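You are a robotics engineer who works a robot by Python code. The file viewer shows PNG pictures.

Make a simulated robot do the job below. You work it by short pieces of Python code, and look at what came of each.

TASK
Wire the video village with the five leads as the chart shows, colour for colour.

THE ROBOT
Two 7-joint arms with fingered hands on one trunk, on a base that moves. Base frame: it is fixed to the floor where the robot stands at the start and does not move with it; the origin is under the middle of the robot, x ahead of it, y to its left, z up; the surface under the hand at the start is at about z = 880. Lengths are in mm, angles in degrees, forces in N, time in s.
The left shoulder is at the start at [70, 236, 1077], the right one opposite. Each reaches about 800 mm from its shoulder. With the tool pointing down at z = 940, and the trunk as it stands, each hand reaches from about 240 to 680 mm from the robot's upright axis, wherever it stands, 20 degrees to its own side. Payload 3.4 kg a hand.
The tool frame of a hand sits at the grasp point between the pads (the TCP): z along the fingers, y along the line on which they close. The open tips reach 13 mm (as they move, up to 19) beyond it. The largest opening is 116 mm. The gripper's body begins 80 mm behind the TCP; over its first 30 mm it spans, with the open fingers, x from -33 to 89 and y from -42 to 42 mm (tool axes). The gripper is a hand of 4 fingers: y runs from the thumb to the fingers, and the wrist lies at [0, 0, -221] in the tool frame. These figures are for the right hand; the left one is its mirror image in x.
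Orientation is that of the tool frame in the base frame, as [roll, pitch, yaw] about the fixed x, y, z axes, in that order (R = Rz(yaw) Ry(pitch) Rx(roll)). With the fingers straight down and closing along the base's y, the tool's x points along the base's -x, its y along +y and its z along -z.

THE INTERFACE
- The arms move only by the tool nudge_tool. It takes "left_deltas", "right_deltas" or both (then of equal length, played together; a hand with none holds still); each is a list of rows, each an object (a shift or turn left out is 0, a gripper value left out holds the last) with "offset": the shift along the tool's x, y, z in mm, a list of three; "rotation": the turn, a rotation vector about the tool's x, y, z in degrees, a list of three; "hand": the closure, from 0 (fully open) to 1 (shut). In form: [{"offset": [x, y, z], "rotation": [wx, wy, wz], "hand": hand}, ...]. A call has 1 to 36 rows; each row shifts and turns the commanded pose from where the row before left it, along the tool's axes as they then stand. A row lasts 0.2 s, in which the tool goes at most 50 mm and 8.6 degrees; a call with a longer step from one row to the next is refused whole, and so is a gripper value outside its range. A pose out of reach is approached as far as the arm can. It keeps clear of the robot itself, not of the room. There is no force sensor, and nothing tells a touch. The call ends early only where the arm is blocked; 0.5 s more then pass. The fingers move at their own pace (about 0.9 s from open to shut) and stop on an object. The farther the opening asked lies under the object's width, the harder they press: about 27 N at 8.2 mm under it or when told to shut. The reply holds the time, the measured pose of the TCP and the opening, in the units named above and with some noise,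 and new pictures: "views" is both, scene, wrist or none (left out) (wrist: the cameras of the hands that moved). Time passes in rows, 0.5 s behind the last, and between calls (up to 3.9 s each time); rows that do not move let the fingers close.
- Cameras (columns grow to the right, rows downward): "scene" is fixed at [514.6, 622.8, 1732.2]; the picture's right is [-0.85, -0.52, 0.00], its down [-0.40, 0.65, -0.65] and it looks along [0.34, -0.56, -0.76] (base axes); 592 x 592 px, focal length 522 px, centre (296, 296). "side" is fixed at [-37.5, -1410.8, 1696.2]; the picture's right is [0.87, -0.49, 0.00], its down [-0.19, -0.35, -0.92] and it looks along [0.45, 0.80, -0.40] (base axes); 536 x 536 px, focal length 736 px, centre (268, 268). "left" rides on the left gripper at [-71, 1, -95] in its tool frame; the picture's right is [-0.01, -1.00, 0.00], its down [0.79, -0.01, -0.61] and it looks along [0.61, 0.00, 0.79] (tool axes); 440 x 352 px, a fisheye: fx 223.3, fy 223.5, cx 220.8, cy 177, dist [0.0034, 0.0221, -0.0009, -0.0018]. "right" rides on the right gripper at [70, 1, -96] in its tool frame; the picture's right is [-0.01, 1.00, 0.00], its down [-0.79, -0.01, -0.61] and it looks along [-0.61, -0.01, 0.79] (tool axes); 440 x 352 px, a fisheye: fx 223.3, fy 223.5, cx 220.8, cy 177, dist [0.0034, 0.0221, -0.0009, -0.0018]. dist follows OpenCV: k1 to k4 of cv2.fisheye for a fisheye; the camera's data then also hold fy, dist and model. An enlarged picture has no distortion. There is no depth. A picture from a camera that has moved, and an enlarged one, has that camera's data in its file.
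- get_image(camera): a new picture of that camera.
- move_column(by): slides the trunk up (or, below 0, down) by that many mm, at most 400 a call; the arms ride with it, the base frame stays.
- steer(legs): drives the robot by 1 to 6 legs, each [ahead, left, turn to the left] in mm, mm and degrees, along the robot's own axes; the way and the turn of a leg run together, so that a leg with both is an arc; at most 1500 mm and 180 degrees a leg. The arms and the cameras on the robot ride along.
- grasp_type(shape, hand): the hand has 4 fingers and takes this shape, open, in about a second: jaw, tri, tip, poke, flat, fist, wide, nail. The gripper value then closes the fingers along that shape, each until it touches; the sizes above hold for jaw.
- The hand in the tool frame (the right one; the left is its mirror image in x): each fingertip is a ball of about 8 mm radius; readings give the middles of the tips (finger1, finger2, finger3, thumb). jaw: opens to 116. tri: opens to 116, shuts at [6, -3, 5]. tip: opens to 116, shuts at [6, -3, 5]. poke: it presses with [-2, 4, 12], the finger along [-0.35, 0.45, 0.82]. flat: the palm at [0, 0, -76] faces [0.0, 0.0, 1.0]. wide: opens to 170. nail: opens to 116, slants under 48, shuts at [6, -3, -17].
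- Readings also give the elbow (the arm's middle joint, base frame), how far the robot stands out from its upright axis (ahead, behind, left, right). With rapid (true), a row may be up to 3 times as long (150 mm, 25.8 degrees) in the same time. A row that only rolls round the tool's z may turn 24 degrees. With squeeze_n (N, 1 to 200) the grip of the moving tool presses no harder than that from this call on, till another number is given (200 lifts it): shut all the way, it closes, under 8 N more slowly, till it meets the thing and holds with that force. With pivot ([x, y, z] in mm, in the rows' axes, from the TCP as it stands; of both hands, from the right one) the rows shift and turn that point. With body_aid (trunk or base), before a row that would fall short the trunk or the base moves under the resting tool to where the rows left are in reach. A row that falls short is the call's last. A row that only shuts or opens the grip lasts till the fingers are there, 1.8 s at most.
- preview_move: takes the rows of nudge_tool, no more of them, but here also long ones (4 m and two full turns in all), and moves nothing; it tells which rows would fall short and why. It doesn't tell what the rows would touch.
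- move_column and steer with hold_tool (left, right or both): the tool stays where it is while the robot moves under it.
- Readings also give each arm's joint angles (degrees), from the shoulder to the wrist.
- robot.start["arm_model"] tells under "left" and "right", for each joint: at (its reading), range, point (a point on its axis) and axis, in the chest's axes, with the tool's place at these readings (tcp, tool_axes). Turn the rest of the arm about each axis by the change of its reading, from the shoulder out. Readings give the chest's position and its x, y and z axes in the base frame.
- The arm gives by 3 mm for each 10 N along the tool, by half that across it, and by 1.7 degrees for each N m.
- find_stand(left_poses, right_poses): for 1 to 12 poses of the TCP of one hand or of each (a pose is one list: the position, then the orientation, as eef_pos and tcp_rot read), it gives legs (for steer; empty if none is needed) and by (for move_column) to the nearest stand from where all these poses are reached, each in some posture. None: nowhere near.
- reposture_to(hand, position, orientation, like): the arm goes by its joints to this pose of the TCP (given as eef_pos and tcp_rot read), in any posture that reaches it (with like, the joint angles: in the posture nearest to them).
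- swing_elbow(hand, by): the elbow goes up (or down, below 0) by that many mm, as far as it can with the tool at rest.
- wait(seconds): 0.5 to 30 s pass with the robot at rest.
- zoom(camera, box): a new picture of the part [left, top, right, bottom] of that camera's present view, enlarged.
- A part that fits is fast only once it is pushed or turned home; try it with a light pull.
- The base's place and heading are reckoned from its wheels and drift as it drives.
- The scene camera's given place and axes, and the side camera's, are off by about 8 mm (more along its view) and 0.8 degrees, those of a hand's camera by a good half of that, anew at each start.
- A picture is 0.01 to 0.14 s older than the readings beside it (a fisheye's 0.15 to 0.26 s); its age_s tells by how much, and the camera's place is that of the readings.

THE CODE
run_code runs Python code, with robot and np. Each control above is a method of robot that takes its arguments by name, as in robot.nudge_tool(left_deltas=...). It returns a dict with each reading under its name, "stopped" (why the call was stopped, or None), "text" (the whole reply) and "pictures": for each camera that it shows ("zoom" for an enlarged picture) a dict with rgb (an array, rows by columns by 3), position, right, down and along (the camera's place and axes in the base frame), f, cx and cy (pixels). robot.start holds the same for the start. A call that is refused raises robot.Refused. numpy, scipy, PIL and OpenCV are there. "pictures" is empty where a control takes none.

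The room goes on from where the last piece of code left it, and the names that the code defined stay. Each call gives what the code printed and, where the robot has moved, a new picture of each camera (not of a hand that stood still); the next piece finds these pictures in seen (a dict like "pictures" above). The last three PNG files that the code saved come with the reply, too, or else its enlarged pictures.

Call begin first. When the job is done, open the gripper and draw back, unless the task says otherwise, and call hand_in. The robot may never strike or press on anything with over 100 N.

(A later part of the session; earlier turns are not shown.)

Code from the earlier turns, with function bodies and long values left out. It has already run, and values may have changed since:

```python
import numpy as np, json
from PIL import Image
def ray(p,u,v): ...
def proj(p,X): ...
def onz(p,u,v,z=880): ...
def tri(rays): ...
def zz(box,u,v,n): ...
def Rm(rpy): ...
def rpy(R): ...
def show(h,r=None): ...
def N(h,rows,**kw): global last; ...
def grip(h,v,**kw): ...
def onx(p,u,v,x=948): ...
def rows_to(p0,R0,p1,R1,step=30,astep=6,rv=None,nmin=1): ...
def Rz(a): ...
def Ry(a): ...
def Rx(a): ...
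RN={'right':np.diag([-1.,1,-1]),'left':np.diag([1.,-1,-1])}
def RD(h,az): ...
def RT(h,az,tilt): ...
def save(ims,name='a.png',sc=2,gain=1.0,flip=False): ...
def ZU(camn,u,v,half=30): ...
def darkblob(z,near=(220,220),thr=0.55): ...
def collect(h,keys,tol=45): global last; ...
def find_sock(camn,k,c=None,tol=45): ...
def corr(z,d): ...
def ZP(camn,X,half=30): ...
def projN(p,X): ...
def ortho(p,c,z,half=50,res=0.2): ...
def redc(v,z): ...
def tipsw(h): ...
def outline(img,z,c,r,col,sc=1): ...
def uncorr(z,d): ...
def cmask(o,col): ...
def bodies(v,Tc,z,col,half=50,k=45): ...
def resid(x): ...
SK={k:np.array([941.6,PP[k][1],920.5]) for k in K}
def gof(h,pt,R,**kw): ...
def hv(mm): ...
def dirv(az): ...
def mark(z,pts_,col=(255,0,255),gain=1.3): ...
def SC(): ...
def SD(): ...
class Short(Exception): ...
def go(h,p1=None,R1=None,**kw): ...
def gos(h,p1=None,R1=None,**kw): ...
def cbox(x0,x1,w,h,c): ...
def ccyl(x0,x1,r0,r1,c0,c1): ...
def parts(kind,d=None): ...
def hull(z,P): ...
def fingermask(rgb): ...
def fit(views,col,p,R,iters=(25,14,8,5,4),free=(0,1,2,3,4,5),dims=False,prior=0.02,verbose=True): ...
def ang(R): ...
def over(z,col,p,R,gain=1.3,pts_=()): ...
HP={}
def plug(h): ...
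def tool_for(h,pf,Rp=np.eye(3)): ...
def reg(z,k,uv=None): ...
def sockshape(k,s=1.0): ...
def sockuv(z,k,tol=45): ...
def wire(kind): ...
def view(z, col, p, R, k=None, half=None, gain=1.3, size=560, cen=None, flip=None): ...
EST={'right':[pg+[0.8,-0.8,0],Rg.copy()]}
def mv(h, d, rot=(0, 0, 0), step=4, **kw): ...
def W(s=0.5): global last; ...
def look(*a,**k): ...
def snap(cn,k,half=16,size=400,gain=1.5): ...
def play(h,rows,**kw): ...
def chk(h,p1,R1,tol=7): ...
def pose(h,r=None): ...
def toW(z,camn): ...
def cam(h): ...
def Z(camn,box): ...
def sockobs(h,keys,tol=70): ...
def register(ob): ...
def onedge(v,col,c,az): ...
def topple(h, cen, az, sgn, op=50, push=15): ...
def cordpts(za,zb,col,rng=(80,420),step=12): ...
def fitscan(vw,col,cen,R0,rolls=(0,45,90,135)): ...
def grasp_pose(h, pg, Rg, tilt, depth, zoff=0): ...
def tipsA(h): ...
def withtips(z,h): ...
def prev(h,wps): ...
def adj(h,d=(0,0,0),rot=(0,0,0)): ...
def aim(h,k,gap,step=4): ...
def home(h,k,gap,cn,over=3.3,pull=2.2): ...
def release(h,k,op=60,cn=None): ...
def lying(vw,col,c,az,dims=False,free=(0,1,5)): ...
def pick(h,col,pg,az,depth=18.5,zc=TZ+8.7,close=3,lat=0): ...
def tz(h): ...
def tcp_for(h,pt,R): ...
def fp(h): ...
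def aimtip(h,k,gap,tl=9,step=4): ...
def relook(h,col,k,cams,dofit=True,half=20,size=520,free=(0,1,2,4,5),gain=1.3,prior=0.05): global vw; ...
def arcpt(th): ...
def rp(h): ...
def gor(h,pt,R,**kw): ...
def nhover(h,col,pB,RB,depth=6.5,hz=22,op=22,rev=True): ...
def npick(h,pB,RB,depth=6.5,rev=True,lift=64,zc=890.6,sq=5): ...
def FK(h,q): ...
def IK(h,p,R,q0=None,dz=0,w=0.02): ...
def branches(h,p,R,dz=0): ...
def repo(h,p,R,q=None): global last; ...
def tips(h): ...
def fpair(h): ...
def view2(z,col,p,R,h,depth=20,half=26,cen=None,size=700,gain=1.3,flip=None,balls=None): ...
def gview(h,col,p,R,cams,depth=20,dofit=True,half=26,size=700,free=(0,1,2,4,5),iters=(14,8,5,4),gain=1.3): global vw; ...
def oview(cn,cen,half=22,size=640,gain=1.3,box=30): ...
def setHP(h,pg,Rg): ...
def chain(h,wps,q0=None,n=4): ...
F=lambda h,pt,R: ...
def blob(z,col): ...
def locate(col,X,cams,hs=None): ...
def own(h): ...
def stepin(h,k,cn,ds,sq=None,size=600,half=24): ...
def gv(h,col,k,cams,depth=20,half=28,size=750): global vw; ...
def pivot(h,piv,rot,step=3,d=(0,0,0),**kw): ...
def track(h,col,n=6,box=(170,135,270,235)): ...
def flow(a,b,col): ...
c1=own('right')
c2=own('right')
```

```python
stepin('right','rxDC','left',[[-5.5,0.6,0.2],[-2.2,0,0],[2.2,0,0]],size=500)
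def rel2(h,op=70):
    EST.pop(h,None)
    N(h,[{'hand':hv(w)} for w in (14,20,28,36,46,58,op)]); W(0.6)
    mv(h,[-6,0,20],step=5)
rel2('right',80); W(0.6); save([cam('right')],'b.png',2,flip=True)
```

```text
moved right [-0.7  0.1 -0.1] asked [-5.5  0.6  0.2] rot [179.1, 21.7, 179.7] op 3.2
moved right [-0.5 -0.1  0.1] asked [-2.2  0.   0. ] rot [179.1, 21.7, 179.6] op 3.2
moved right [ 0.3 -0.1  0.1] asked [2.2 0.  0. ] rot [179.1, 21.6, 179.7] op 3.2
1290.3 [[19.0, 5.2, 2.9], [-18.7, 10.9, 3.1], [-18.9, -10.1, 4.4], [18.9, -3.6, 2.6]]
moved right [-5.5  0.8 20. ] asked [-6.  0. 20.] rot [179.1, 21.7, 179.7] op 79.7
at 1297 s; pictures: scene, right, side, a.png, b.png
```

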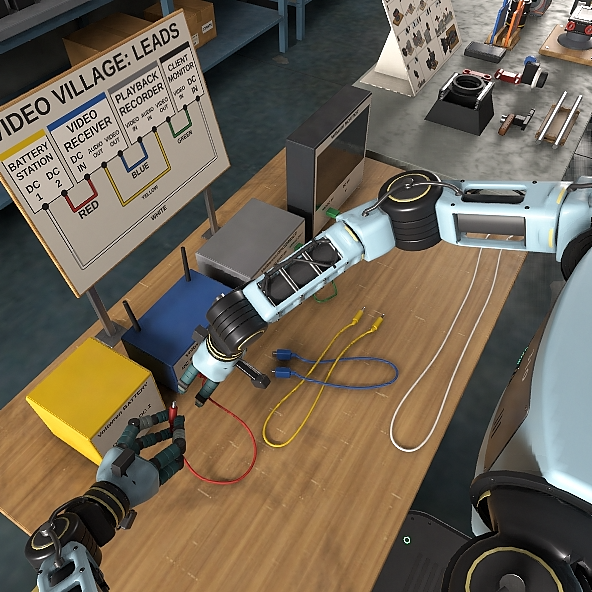

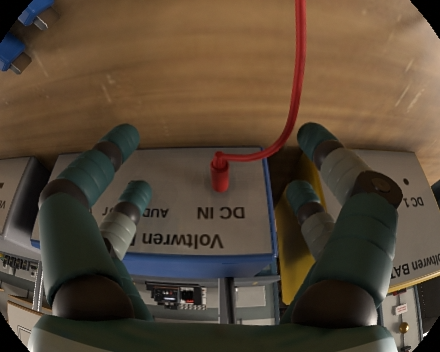

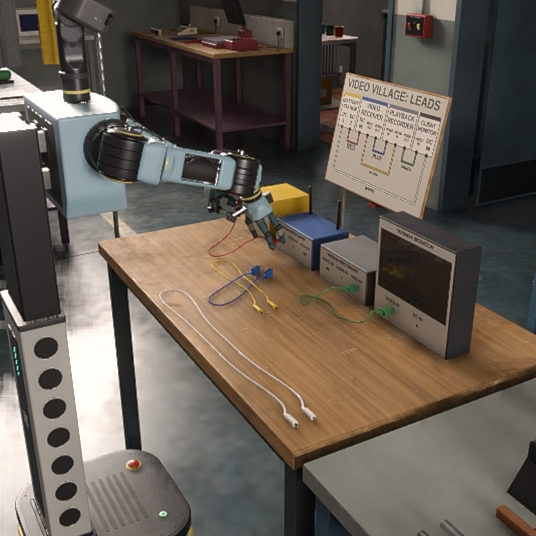

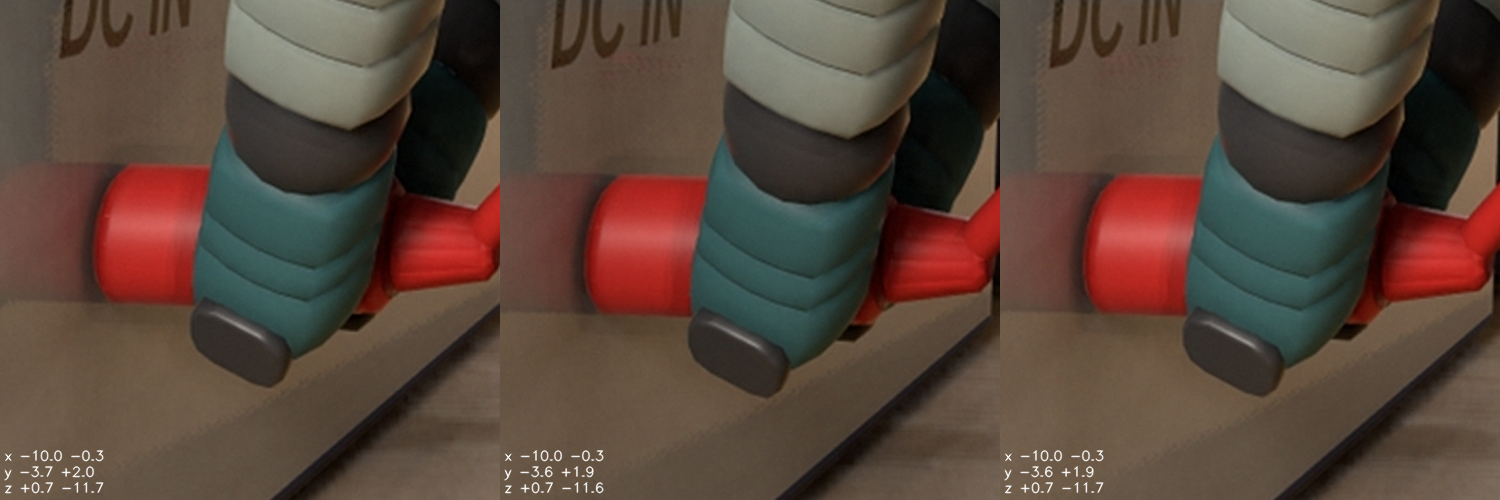

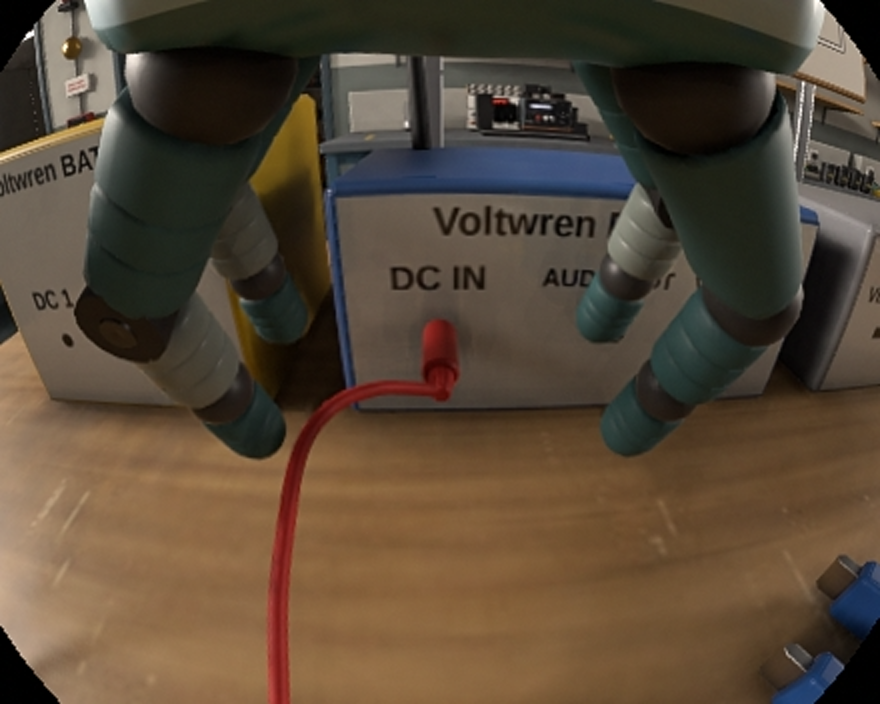

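```python
mv('right',[-25,0,50],step=12); go('right',[800,160,1120],RT('right',20,25)); grip('right',hv(34))
Rq=RT('right',70,50); Pq=np.array([800,140,1130.])
q,e,m=IK('right',Pq,Rq,[40,25,-60,85,-55,50,5]); print(q,e,m); repo('right',Pq,Rq,q)
Rh=RN['left'].T@Rz(3)@Ry(12); HP['left']=(np.array([18.7,1.3,4.6])+20.5*Rh[:,0],Rh)
wps=[F('left',[825,420,1010],RT('left',-60,45)),F('left',[835,405,990],RT('left',-25,20)),tool_for('left',SK['DC2']-[70,0,-40]),tool_for('left',SK['DC2']-[22,0,0])]
chain('left',wps)
for w in wps[:3]: go('left',*w,astep=5,step=15)
go('left',*wps[3],step=10); show('left')
go('right',[845,220,1030],RT('right',82,72)); go('right',[862,272,990],RT('right',82,72),step=12); show('right')
EST['left']=list(plug('left'))
look('left','red','DC2',['left','right'],half=26,size=700)
```

```text
moved right [-24.    -0.61  50.1 ] asked [-25.   0.  50.] rot [179.1, 21.6, 179.7] op 79.8
[ 52.14  64.89 -53.13 119.86 -82.34  52.52  63.83] 0.022828994905054197 24.136004534859012
right [802.3, 140.4, 1129.4] [179.9, 50.2, -109.9] op 32.6 J [50.3, 65.2, -51.4, 120.6, -82.6, 52.6, 63.6] elb [525.7, -231.8, 1231.1] stop None
[ 817.  434. 1000.] [ 100.   68. -129.  110.  -61.   21.   43.] err 0.2 margin 18 elb [ 525.  727. 1306.]
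[817. 413. 988.] [  92.   53. -112.  114. -112.   55.  133.] err 0.2 margin 22 elb [ 589.  683. 1299.]
[832. 398. 961.] [  82.   41. -102.  101. -111.   69.  152.] err 0.0 margin 20 elb [ 624.  641. 1266.]
[880. 398. 921.] [  74.   34.  -97.   84. -113.   66.  143.] err 0.0 margin 22 elb [ 636.  609. 1233.]
left [882.9, 397.1, 920.0] [-179.5, -11.5, -3.1] op 0.1 J [91.6, 29.6, -120.5, 84.8, -96.9, 54.1, 146.7] elb [654.4, 595.3, 1283.1] stop None
right [863.5, 272.3, 989.4] [-179.5, 71.9, -97.5] op 32.6 J [37.5, 27.4, -52.5, 77.2, -65.6, 46.8, 10.8] elb [575.2, -97.7, 1102.9] stop None
left [ 0.02  1.85 -0.09]
right [ 0.85 -0.27  0.6 ]
est [-20.42  -0.06  -0.8 ] [-0.  -0.4 -0.1]
at 1319 s; pictures: scene, right, left, side, a.png
```

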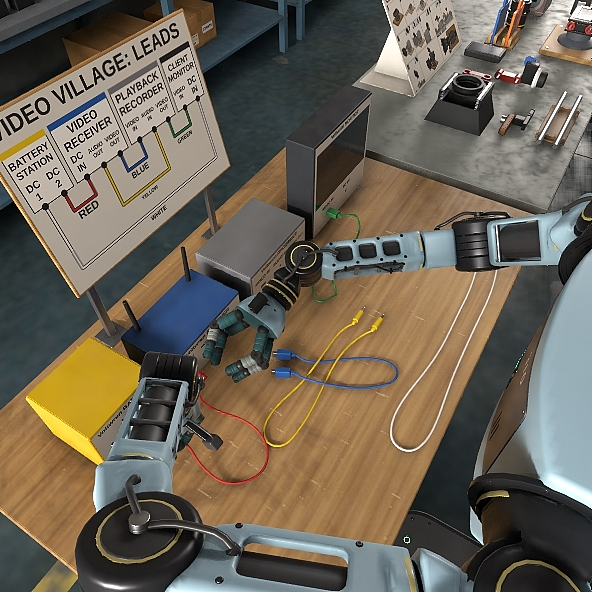

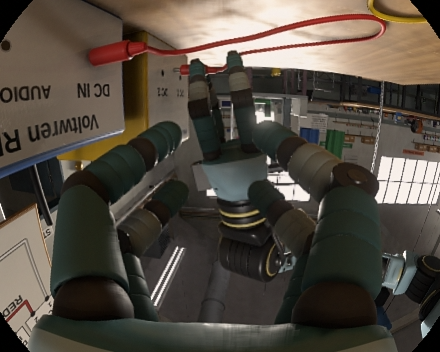

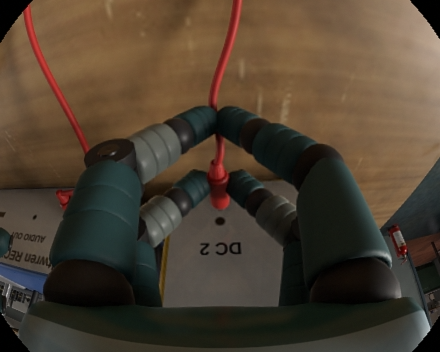

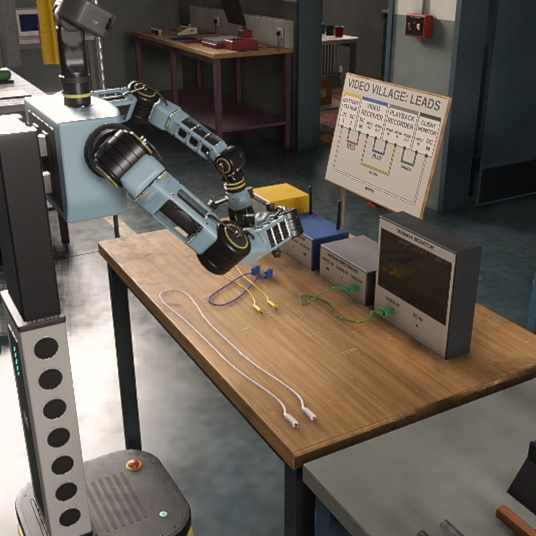

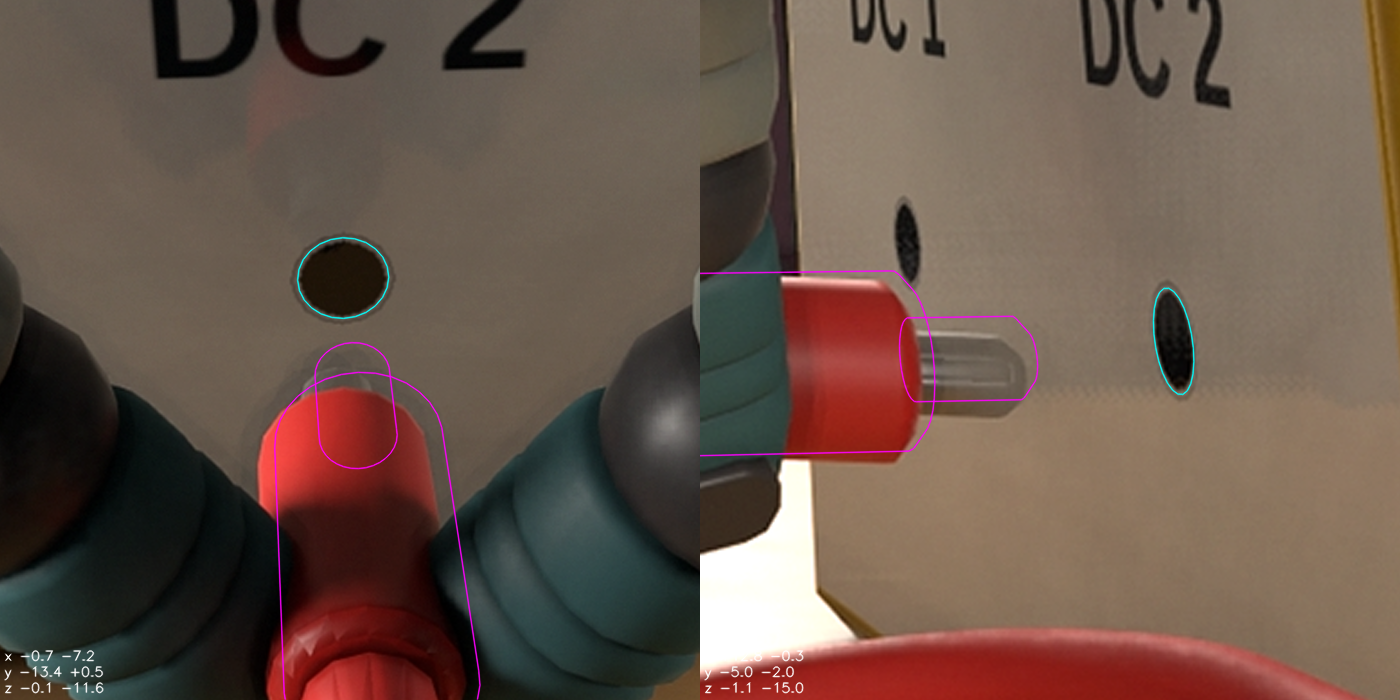

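```python
adj('left',[-0.7,1.0,-0.8],[0,2.7,0]); aim('left','DC2',11.5,step=4)
look('left','red','DC2',['left','right'],half=18,size=700)
```

```text
moved left [ 9.7 -1.  -1. ] asked [ 9.58 -0.96 -0.5 ] rot [-179.2, -14.7, -3.0] op 0.1
no socket
left None
right [ 0.88 -0.3   0.55]
est [-11.5   0.    0. ] [ 0. -0. -0.]
at 1320 s; pictures: scene, left, side, a.png
```

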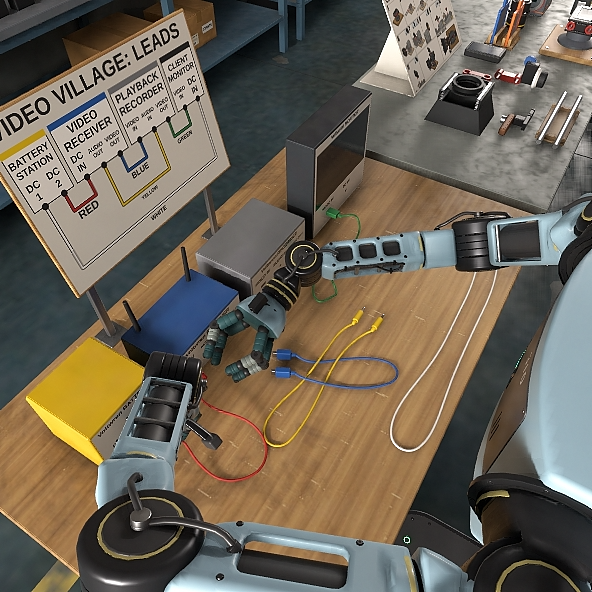

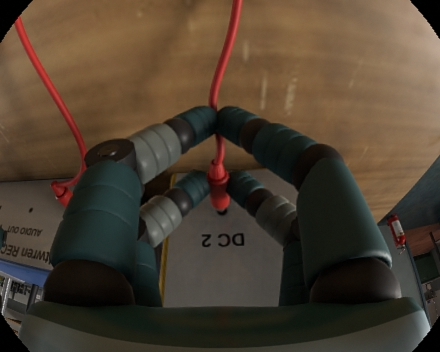

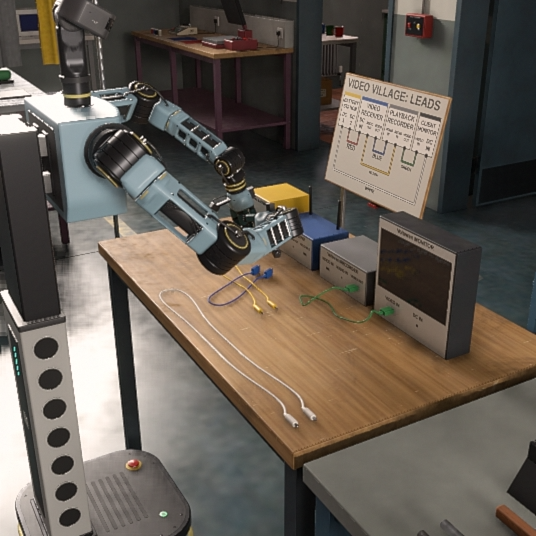

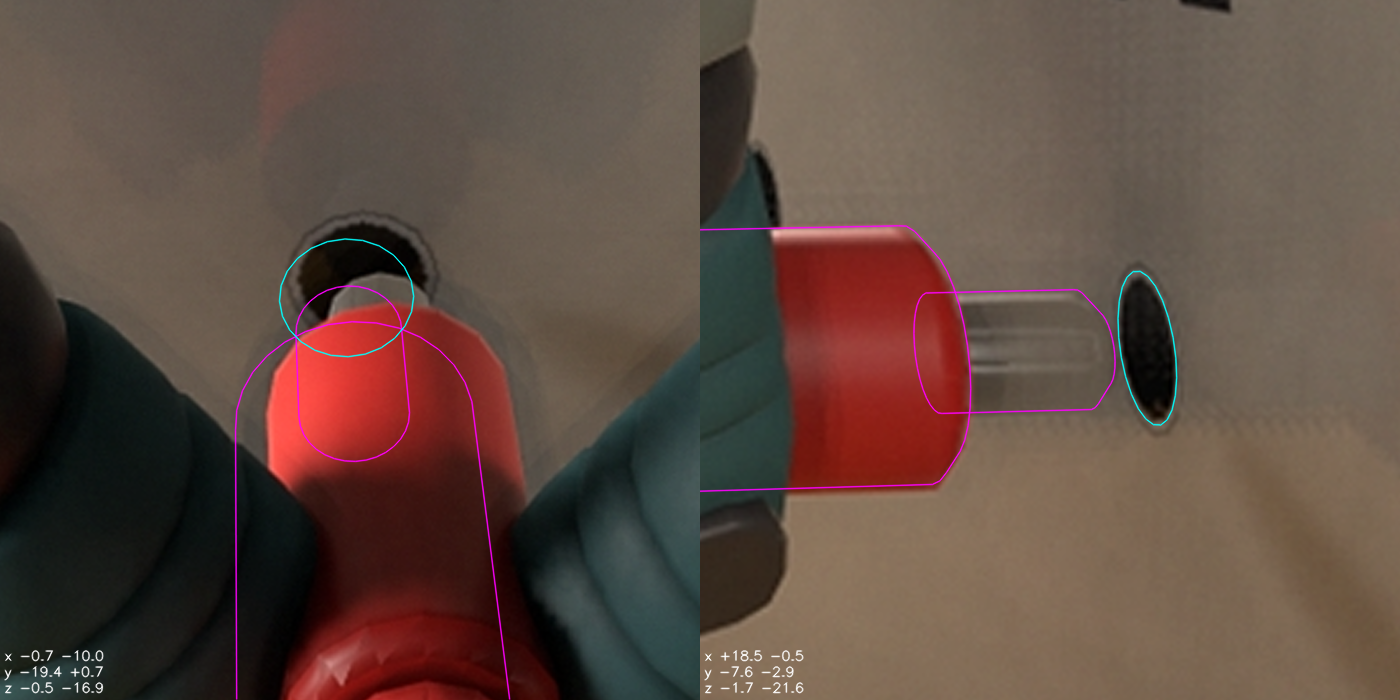

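```python
adj('left',[0.2,-0.85,-0.05],[0,0.3,0.4]); aim('left','DC2',9.5,step=2); b0=own('left')
stepin('left','DC2','right',[[3,0,0],[2.5,0,0],[2.5,0,0]],sq=[14,22,22],size=600); b1=own('left'); save([b0,b1],'b.png',1.2,gain=1.3,flip=True)
```

```text
moved left [0.7 1.  1.2] asked [ 1.82  1.12 -0.15] rot [-179.1, -14.7, -3.5] op 0.1
moved left [ 4.  -0.1 -1.1] asked [3. 0. 0.] rot [-178.9, -14.9, -3.6] op 0.1
moved left [1.4 0.1 0.2] asked [2.5 0.  0. ] rot [-178.8, -15.0, -3.6] op 0.1
moved left [ 0.6 -1.1 -1.4] asked [2.5 0.  0. ] rot [-178.9, -14.9, -3.7] op 0.1
1327.7 [[-18.6, 8.3, 4.6], [18.1, 12.3, 4.9], [19.1, -8.5, 3.8], [-18.9, -3.2, 5.0]]
at 1328 s; pictures: scene, left, side, a.png, b.png
```

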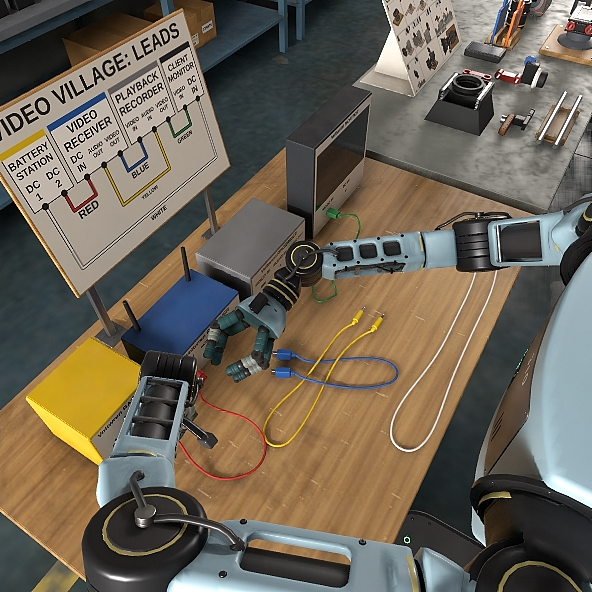

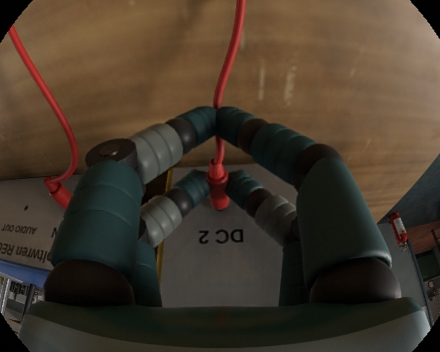

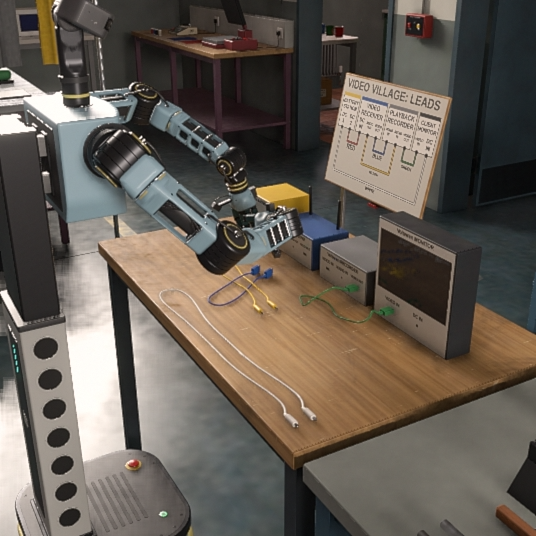

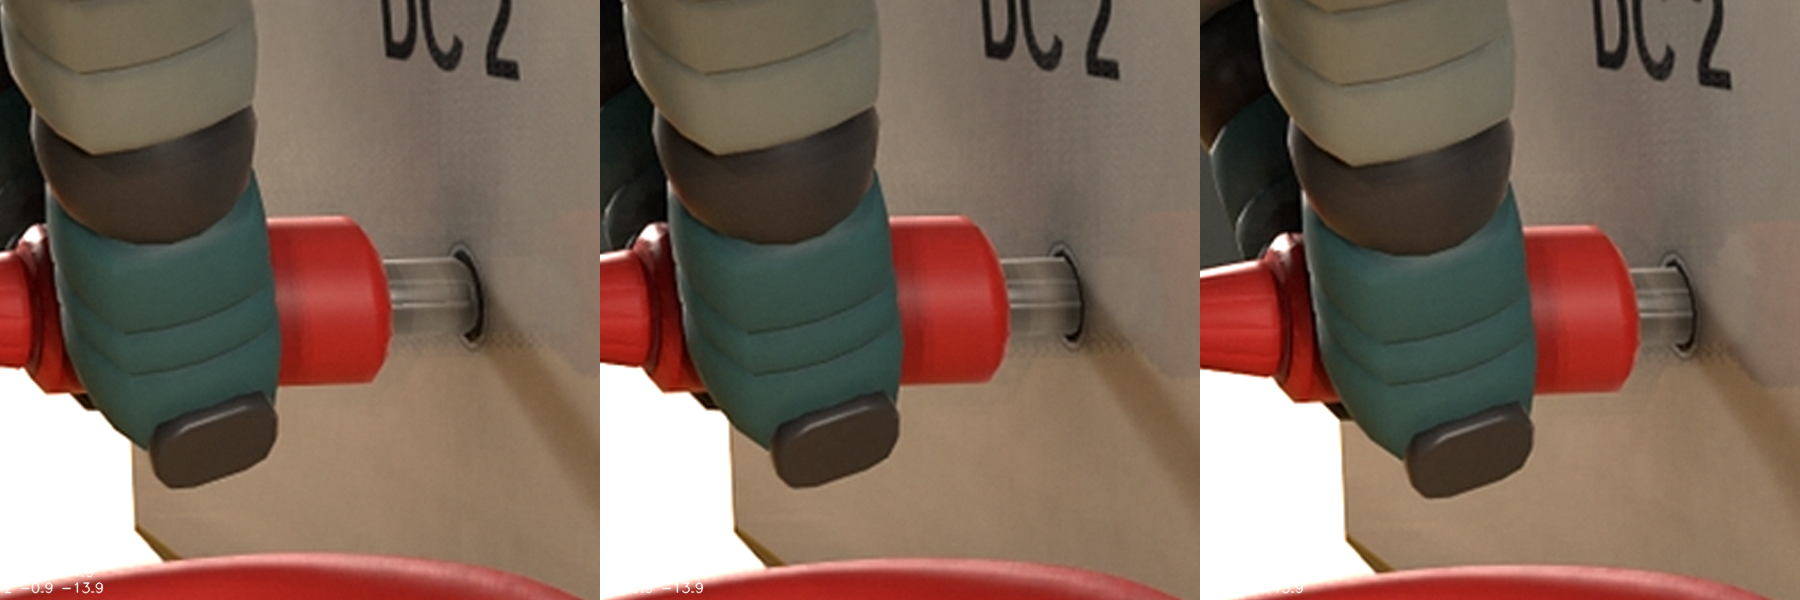

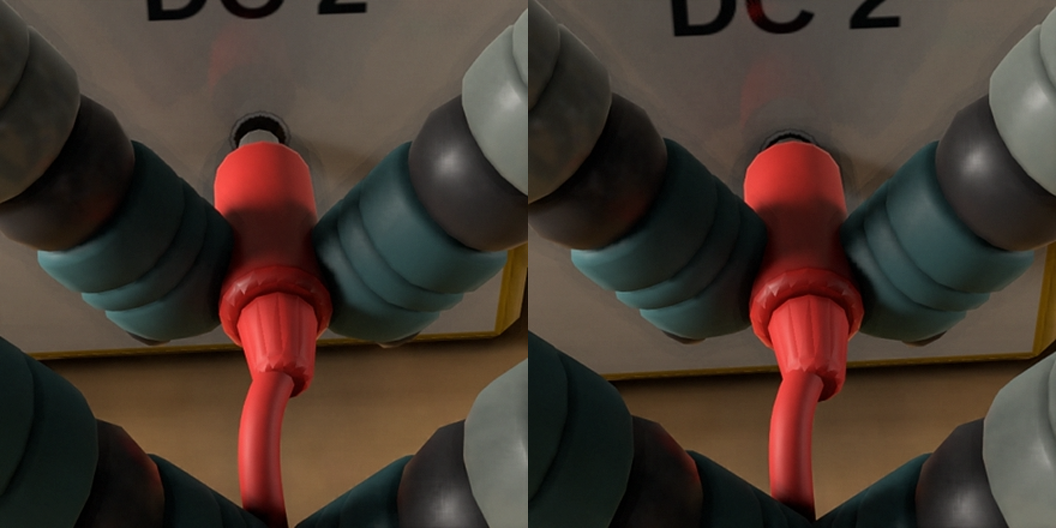

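```python
stepin('left','DC2','right',[[2.5,0.3,0],[2.5,0.2,0],[2.0,0,0]],sq=[26,26,26],size=600)
```

```text
moved left [1.  1.2 0.8] asked [2.5 0.3 0. ] rot [-178.9, -14.9, -3.7] op 0.1
moved left [ 3.4  1.1 -0.4] asked [2.5 0.2 0. ] rot [-178.9, -14.9, -3.8] op 0.1
moved left [ 1.4 -0.6  0.4] asked [2. 0. 0.] rot [-178.8, -14.9, -3.8] op 0.1
1332.1 [[-19.3, 6.8, 4.6], [18.1, 12.3, 4.9], [19.1, -8.5, 3.8], [-20.0, -3.3, 3.9]]
at 1332 s; pictures: scene, left, side, a.png
```

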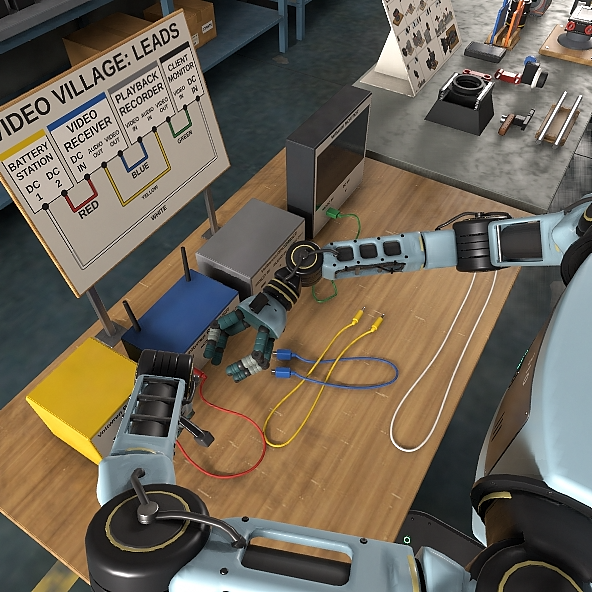

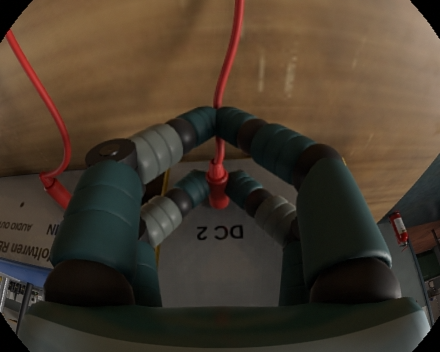

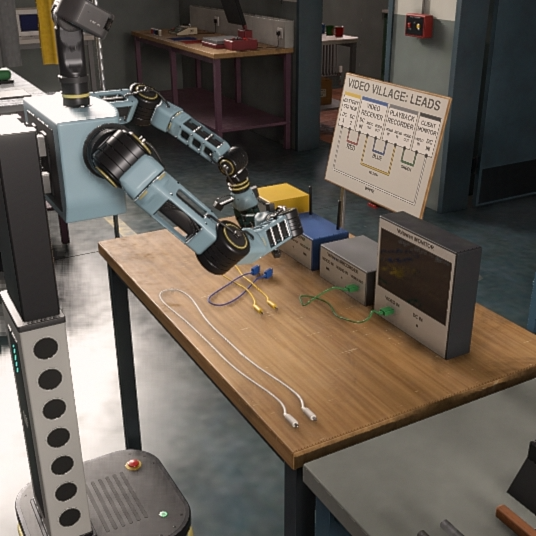

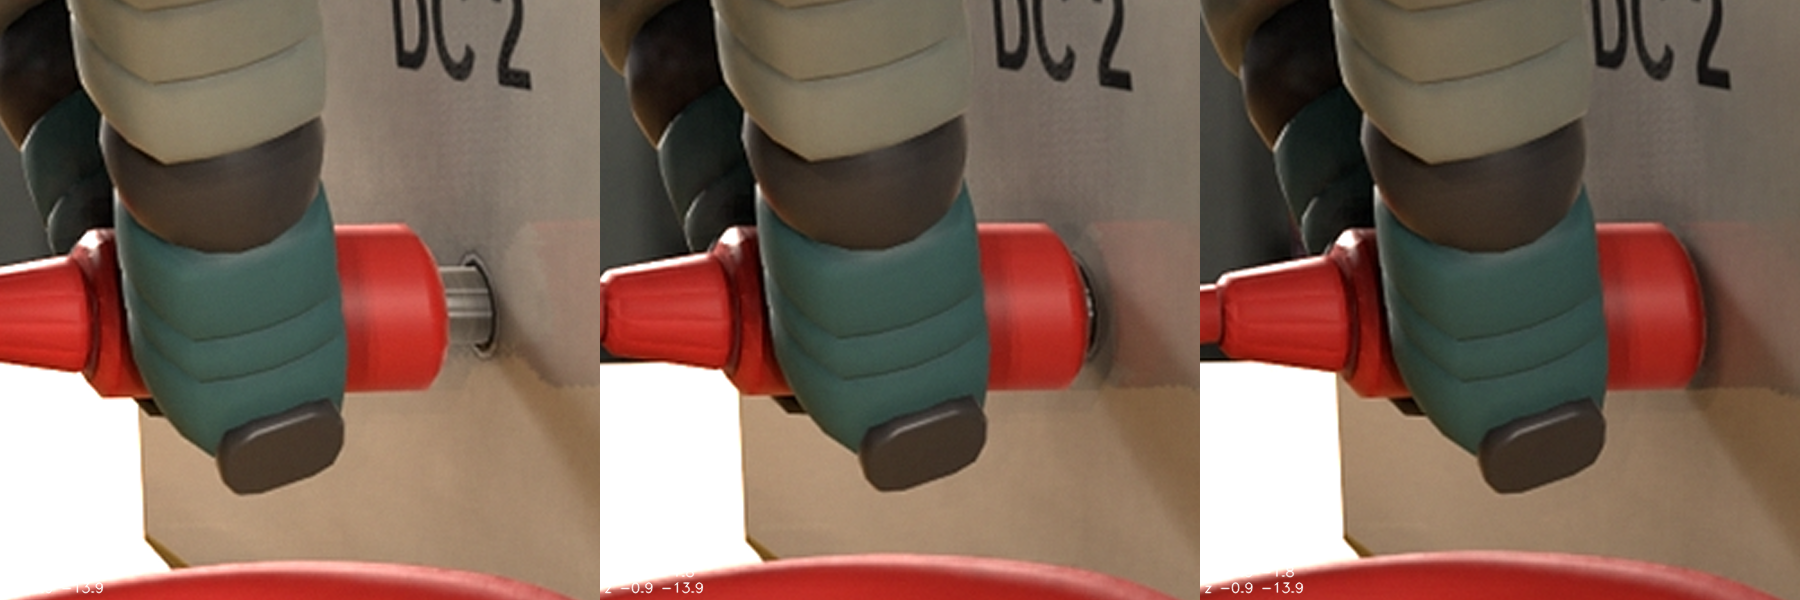

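```python
stepin('left','DC2','right',[[1.3,0,0],[-6.0,-0.4,0],[-2.2,0,0],[2.2,0,0]],size=450)
rel2('left',60); mv('left',[-25,0,50],step=12); W(0.6)
cen=SK['DC2']-[14,0,0]; z=ZP('right',cen,30); z2=ZP('right',SK['rxDC']-[14,0,0],40)
Image.fromarray(np.hstack([view(z,'red',SK['DC2'],np.eye(3),half=26,cen=cen,size=600),view(z2,'red',SK['rxDC'],np.eye(3),half=26,cen=SK['rxDC']-[14,0,0],size=600)])).save('b.png')
```

```text
moved left [ 0.2  0.  -0.1] asked [1.3 0.  0. ] rot [-178.9, -15.0, -3.8] op 0.1
moved left [-1.6  1.1 -0.5] asked [-6.  -0.4  0. ] rot [-178.9, -15.0, -3.7] op 0.1
moved left [-0.4 -0.1 -0.1] asked [-2.2  0.   0. ] rot [-178.8, -15.1, -3.6] op 0.1
moved left [0.3 0.  0. ] asked [2.2 0.  0. ] rot [-178.8, -15.0, -3.6] op 0.1
1338.1 [[-19.3, 6.8, 4.6], [18.1, 12.3, 4.9], [19.6, -9.0, 3.6], [-20.0, -3.3, 3.9]]
moved left [-6.   1.2 19.5] asked [-6.  0. 20.] rot [-178.9, -15.0, -3.6] op 59.7
moved left [-25.5   -1.81  50.9 ] asked [-25.   0.  50.] rot [-178.9, -15.1, -3.6] op 59.7
at 1346 s; pictures: scene, left, side, a.png, b.png
```

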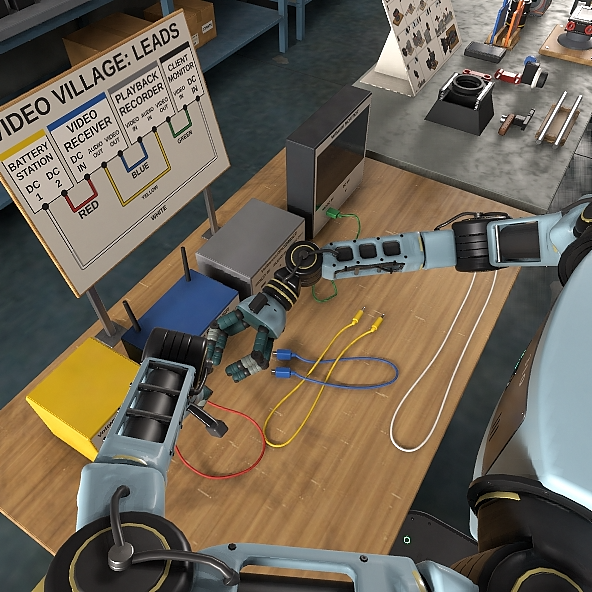

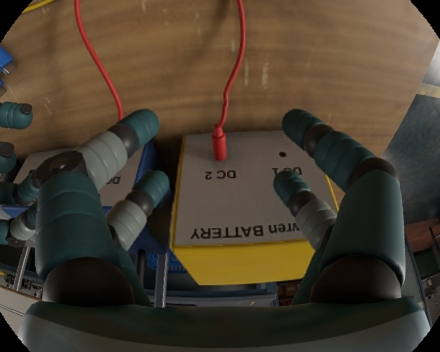

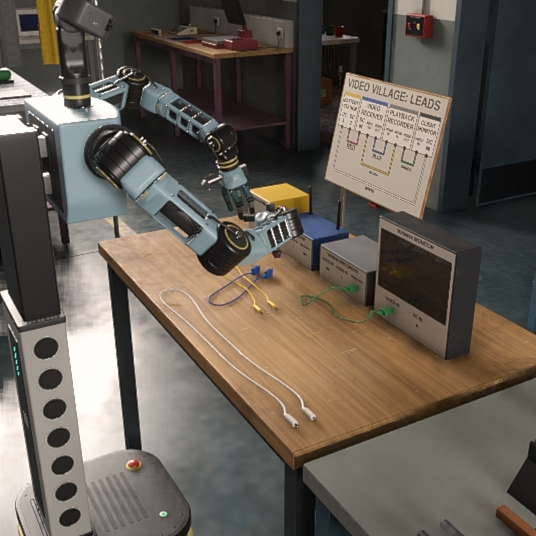

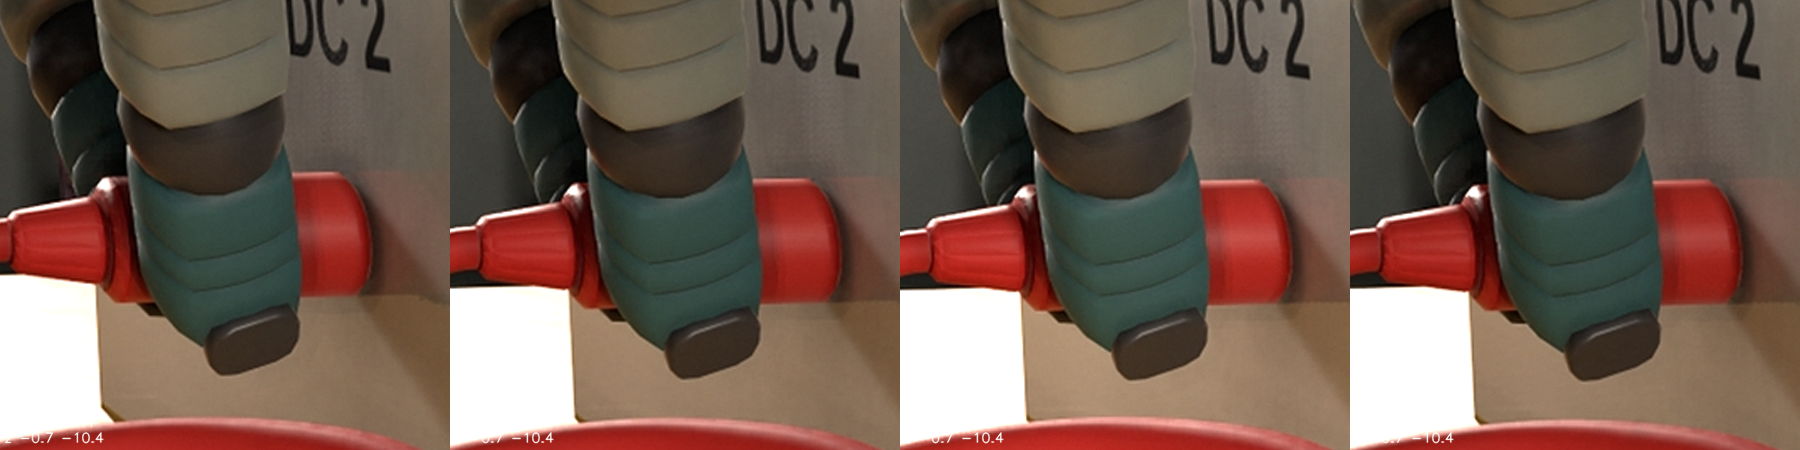

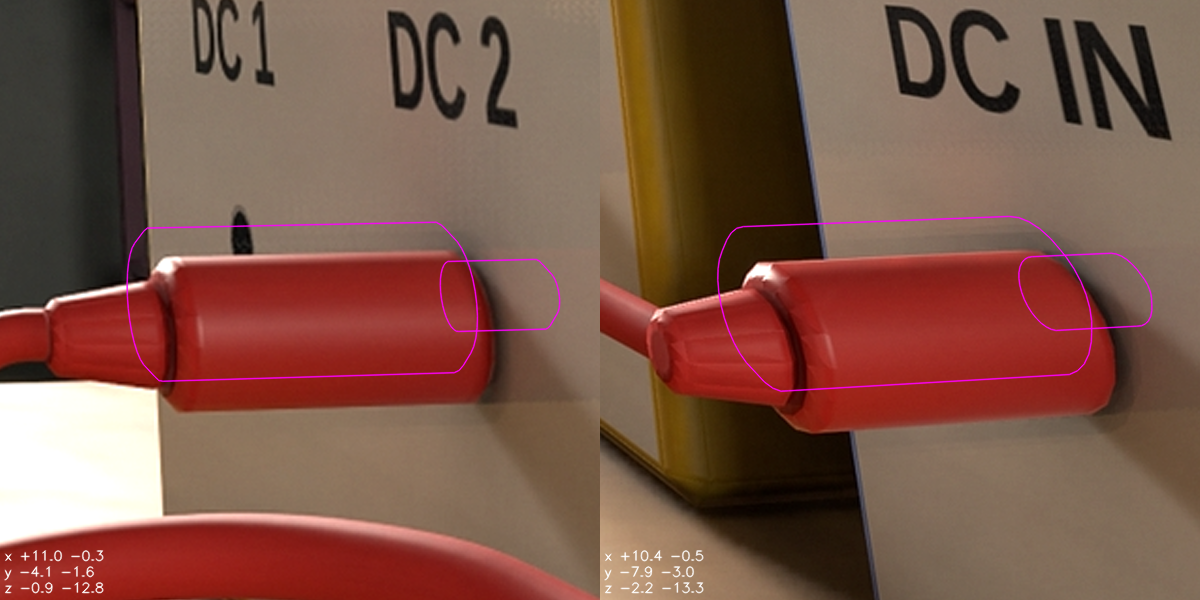

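```python
go('right',[800,150,1080],RT('right',60,40)); grip('right',0,squeeze_n=200)
go('left',[790,480,1120],RT('left',-20,20)); grip('left',0,squeeze_n=200)
go('right',[790,130,1120],RT('right',10,15))
last=robot.steer(legs=[[0,-180,0]]); print(last['robot x, y, heading'],last['stopped'])
last=robot.move_column(by=-50); print(last['chest position']); show('left'); show('right')
go('right',[790,60,1040],RT('right',5,20)); ob=sockobs('right',['rxA','rxV','rcVin','rcA'])
ob+=sockobs('left',['DC1','rxA','rxV']); register(ob)
```

```text
[333.2, 62.2, 0.1] None
[340.0, 63.0, 1244.1]
left [791.4, 301.1, 1069.5] [179.8, -20.2, -19.9] op 115.3 J [123.4, 70.4, -119.4, 125.7, -91.2, 68.7, 124.4] elb [507.0, 546.6, 1296.6] stop None
right [791.0, -50.7, 1071.5] [179.6, 15.2, -169.9] op 116.0 J [73.9, 41.3, -65.0, 118.6, -108.0, 100.6, 150.7] elb [623.9, -334.8, 1196.4] stop None
[('rxA', [0.6, -2.1]), ('rxV', [0.5, -2.1]), ('rcVin', [0.5, -2.0]), ('rcA', [0.5, -2.1])]
[('DC1', [0.3, -0.3]), ('rxA', [-0.2, -0.0]), ('rxV', [-0.1, 0.1])]
reg [ 1.62 -0.28  0.33] [ 0.4  1.3  0.4  1.  -0.2  0.6 -0.7  0.4  0.1  0.1 -0.1 -0.9 -0.6 -1.2
  0.5]
at 1362 s; pictures: scene, right, left, side, 1829_zoom.png, 1830_zoom.png, 1831_zoom.png
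```

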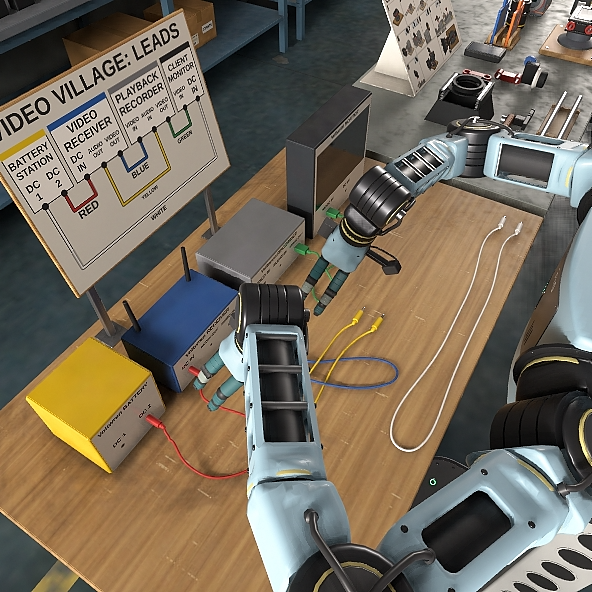

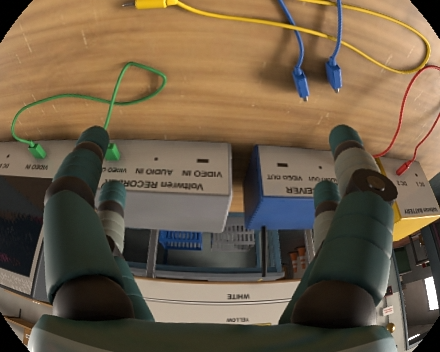

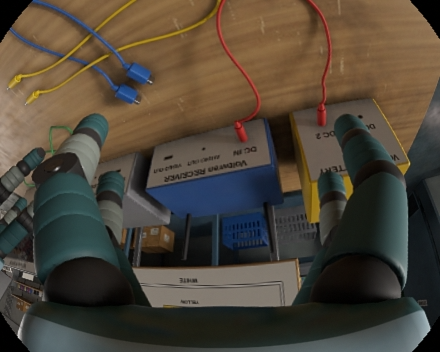

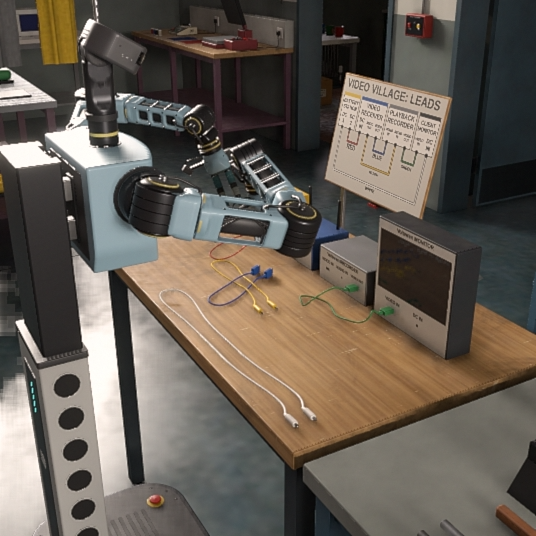

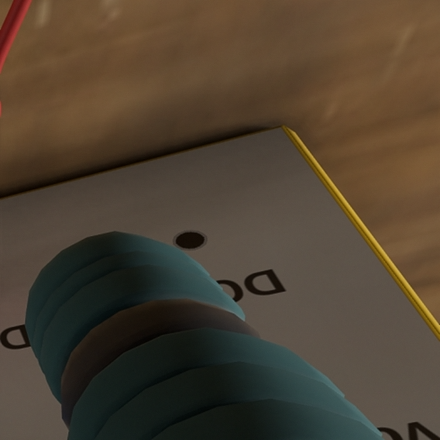

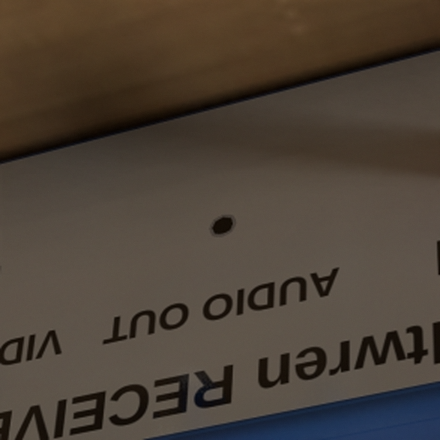

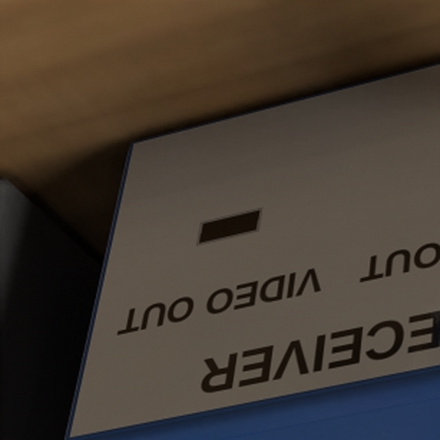

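```python
go('right',[770,-90,1080],RT('right',10,15)); W(0.7)
X1=np.array([830,145,891.5]); X2=np.array([808,182,891.5])
vw=[ZP('left',X1,30),ZP('right',X1,30)]; pb1,Rb1=onedge(vw,'blue',X1,30)
ims=[view(v,'blue',pb1,Rb1,half=35,cen=X1,size=420) for v in vw]
vw=[ZP('left',X2,30),ZP('right',X2,30)]; pb2,Rb2=onedge(vw,'blue',X2,30)
ims+=[view(v,'blue',pb2,Rb2,half=35,cen=X2,size=420) for v in vw]
Image.fromarray(np.hstack(ims)).save('a.png')
az1=ang(Rb1)[0]; RO0=RD('left',az1+180)
def present(psi,th,oh='left',tilt=25):
    s=-1 if oh=='left' else 1; hh='right' if oh=='left' else 'left'
    return Rz(psi)@Rx(s*th)@RD(oh,180), Rz(psi)@Rx(-s*(90-th))@RT(hh,0,tilt)
for psi in(0,20):
    ROp,RHp=present(psi,60); PH=np.array([800,110,965.])
    chain('left',[F('left',[790,280,1040],RT('left',-80,10)),F('left',X1+[0,0,80],RO0),F('left',X1,RO0),F('left',PH,ROp)])
    chain('right',[F('right',PH+[-60,-60,60],RHp),F('right',PH-[15,0,0],RHp),F('right',SK['rcVin']-[21,0,0],RT('right',0,25))])
```

```text
blue front [836.85 156.9  891.5 ] az 29.7 pitch(up) 0.0 roll 90.0 n [64 61] rms 0.36 
blue front [816.45 192.08 891.5 ] az 27.5 pitch(up) 0.0 roll 90.0 n [112  26] rms 0.58 
[ 787.  299. 1041.] [ 108.   63. -109.  110.  -77.   77.   53.] err 0.0 margin 22 elb [ 544.  529. 1282.]
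[847. 154. 976.] [  95.   25. -105.   84.  -84.   78.   -3.] err 0.0 margin 37 elb [ 662.  389. 1260.]
[847. 154. 896.] [  85.   23. -106.   79.  -91.   72.   -4.] err 0.0 margin 39 elb [ 664.  379. 1214.]
[819. 114. 967.] [ 56.  48. -74.  91. -54.  50. -76.] err 0.1 margin 46 elb [ 577.  481. 1138.]
[ 721.   52. 1022.] [  34.   34.  -52.  139. -143.   87.  172.] err 0.1 margin 0 elb [ 558. -310. 1055.]
[766. 112. 962.] [  25.   17.  -51.  119. -157.   82.  160.] err 0.1 margin 5 elb [ 541. -233. 1010.]
[901.  45. 917.] [  54.   12.  -66.   82. -149.   85.  150.] err 0.0 margin 9 elb [ 637. -206. 1094.]
[ 787.  299. 1041.] [ 108.   63. -109.  110.  -77.   77.   53.] err 0.0 margin 22 elb [ 544.  529. 1282.]
[847. 154. 976.] [  95.   25. -105.   84.  -84.   78.   -3.] err 0.0 margin 37 elb [ 662.  389. 1260.]
[847. 154. 896.] [  85.   23. -106.   79.  -91.   72.   -4.] err 0.0 margin 39 elb [ 664.  379. 1214.]
[817. 120. 967.] [ 58.  58. -82. 108. -70.  24. -49.] err 0.1 margin 36 elb [ 547.  513. 1157.]
[ 721.   45. 1022.] [  50.   48.  -61.  134. -117.   68.  154.] err 0.0 margin 10 elb [ 573. -362. 1125.]
[766. 105. 962.] [  43.   31.  -62.  115. -128.   67.  147.] err 0.0 margin 15 elb [ 590. -293. 1072.]
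[901.  45. 917.] [  58.   14.  -72.   82. -144.   83.  153.] err 0.0 margin 19 elb [ 646. -213. 1109.]
at 1365 s; pictures: scene, right, side, a.png
```

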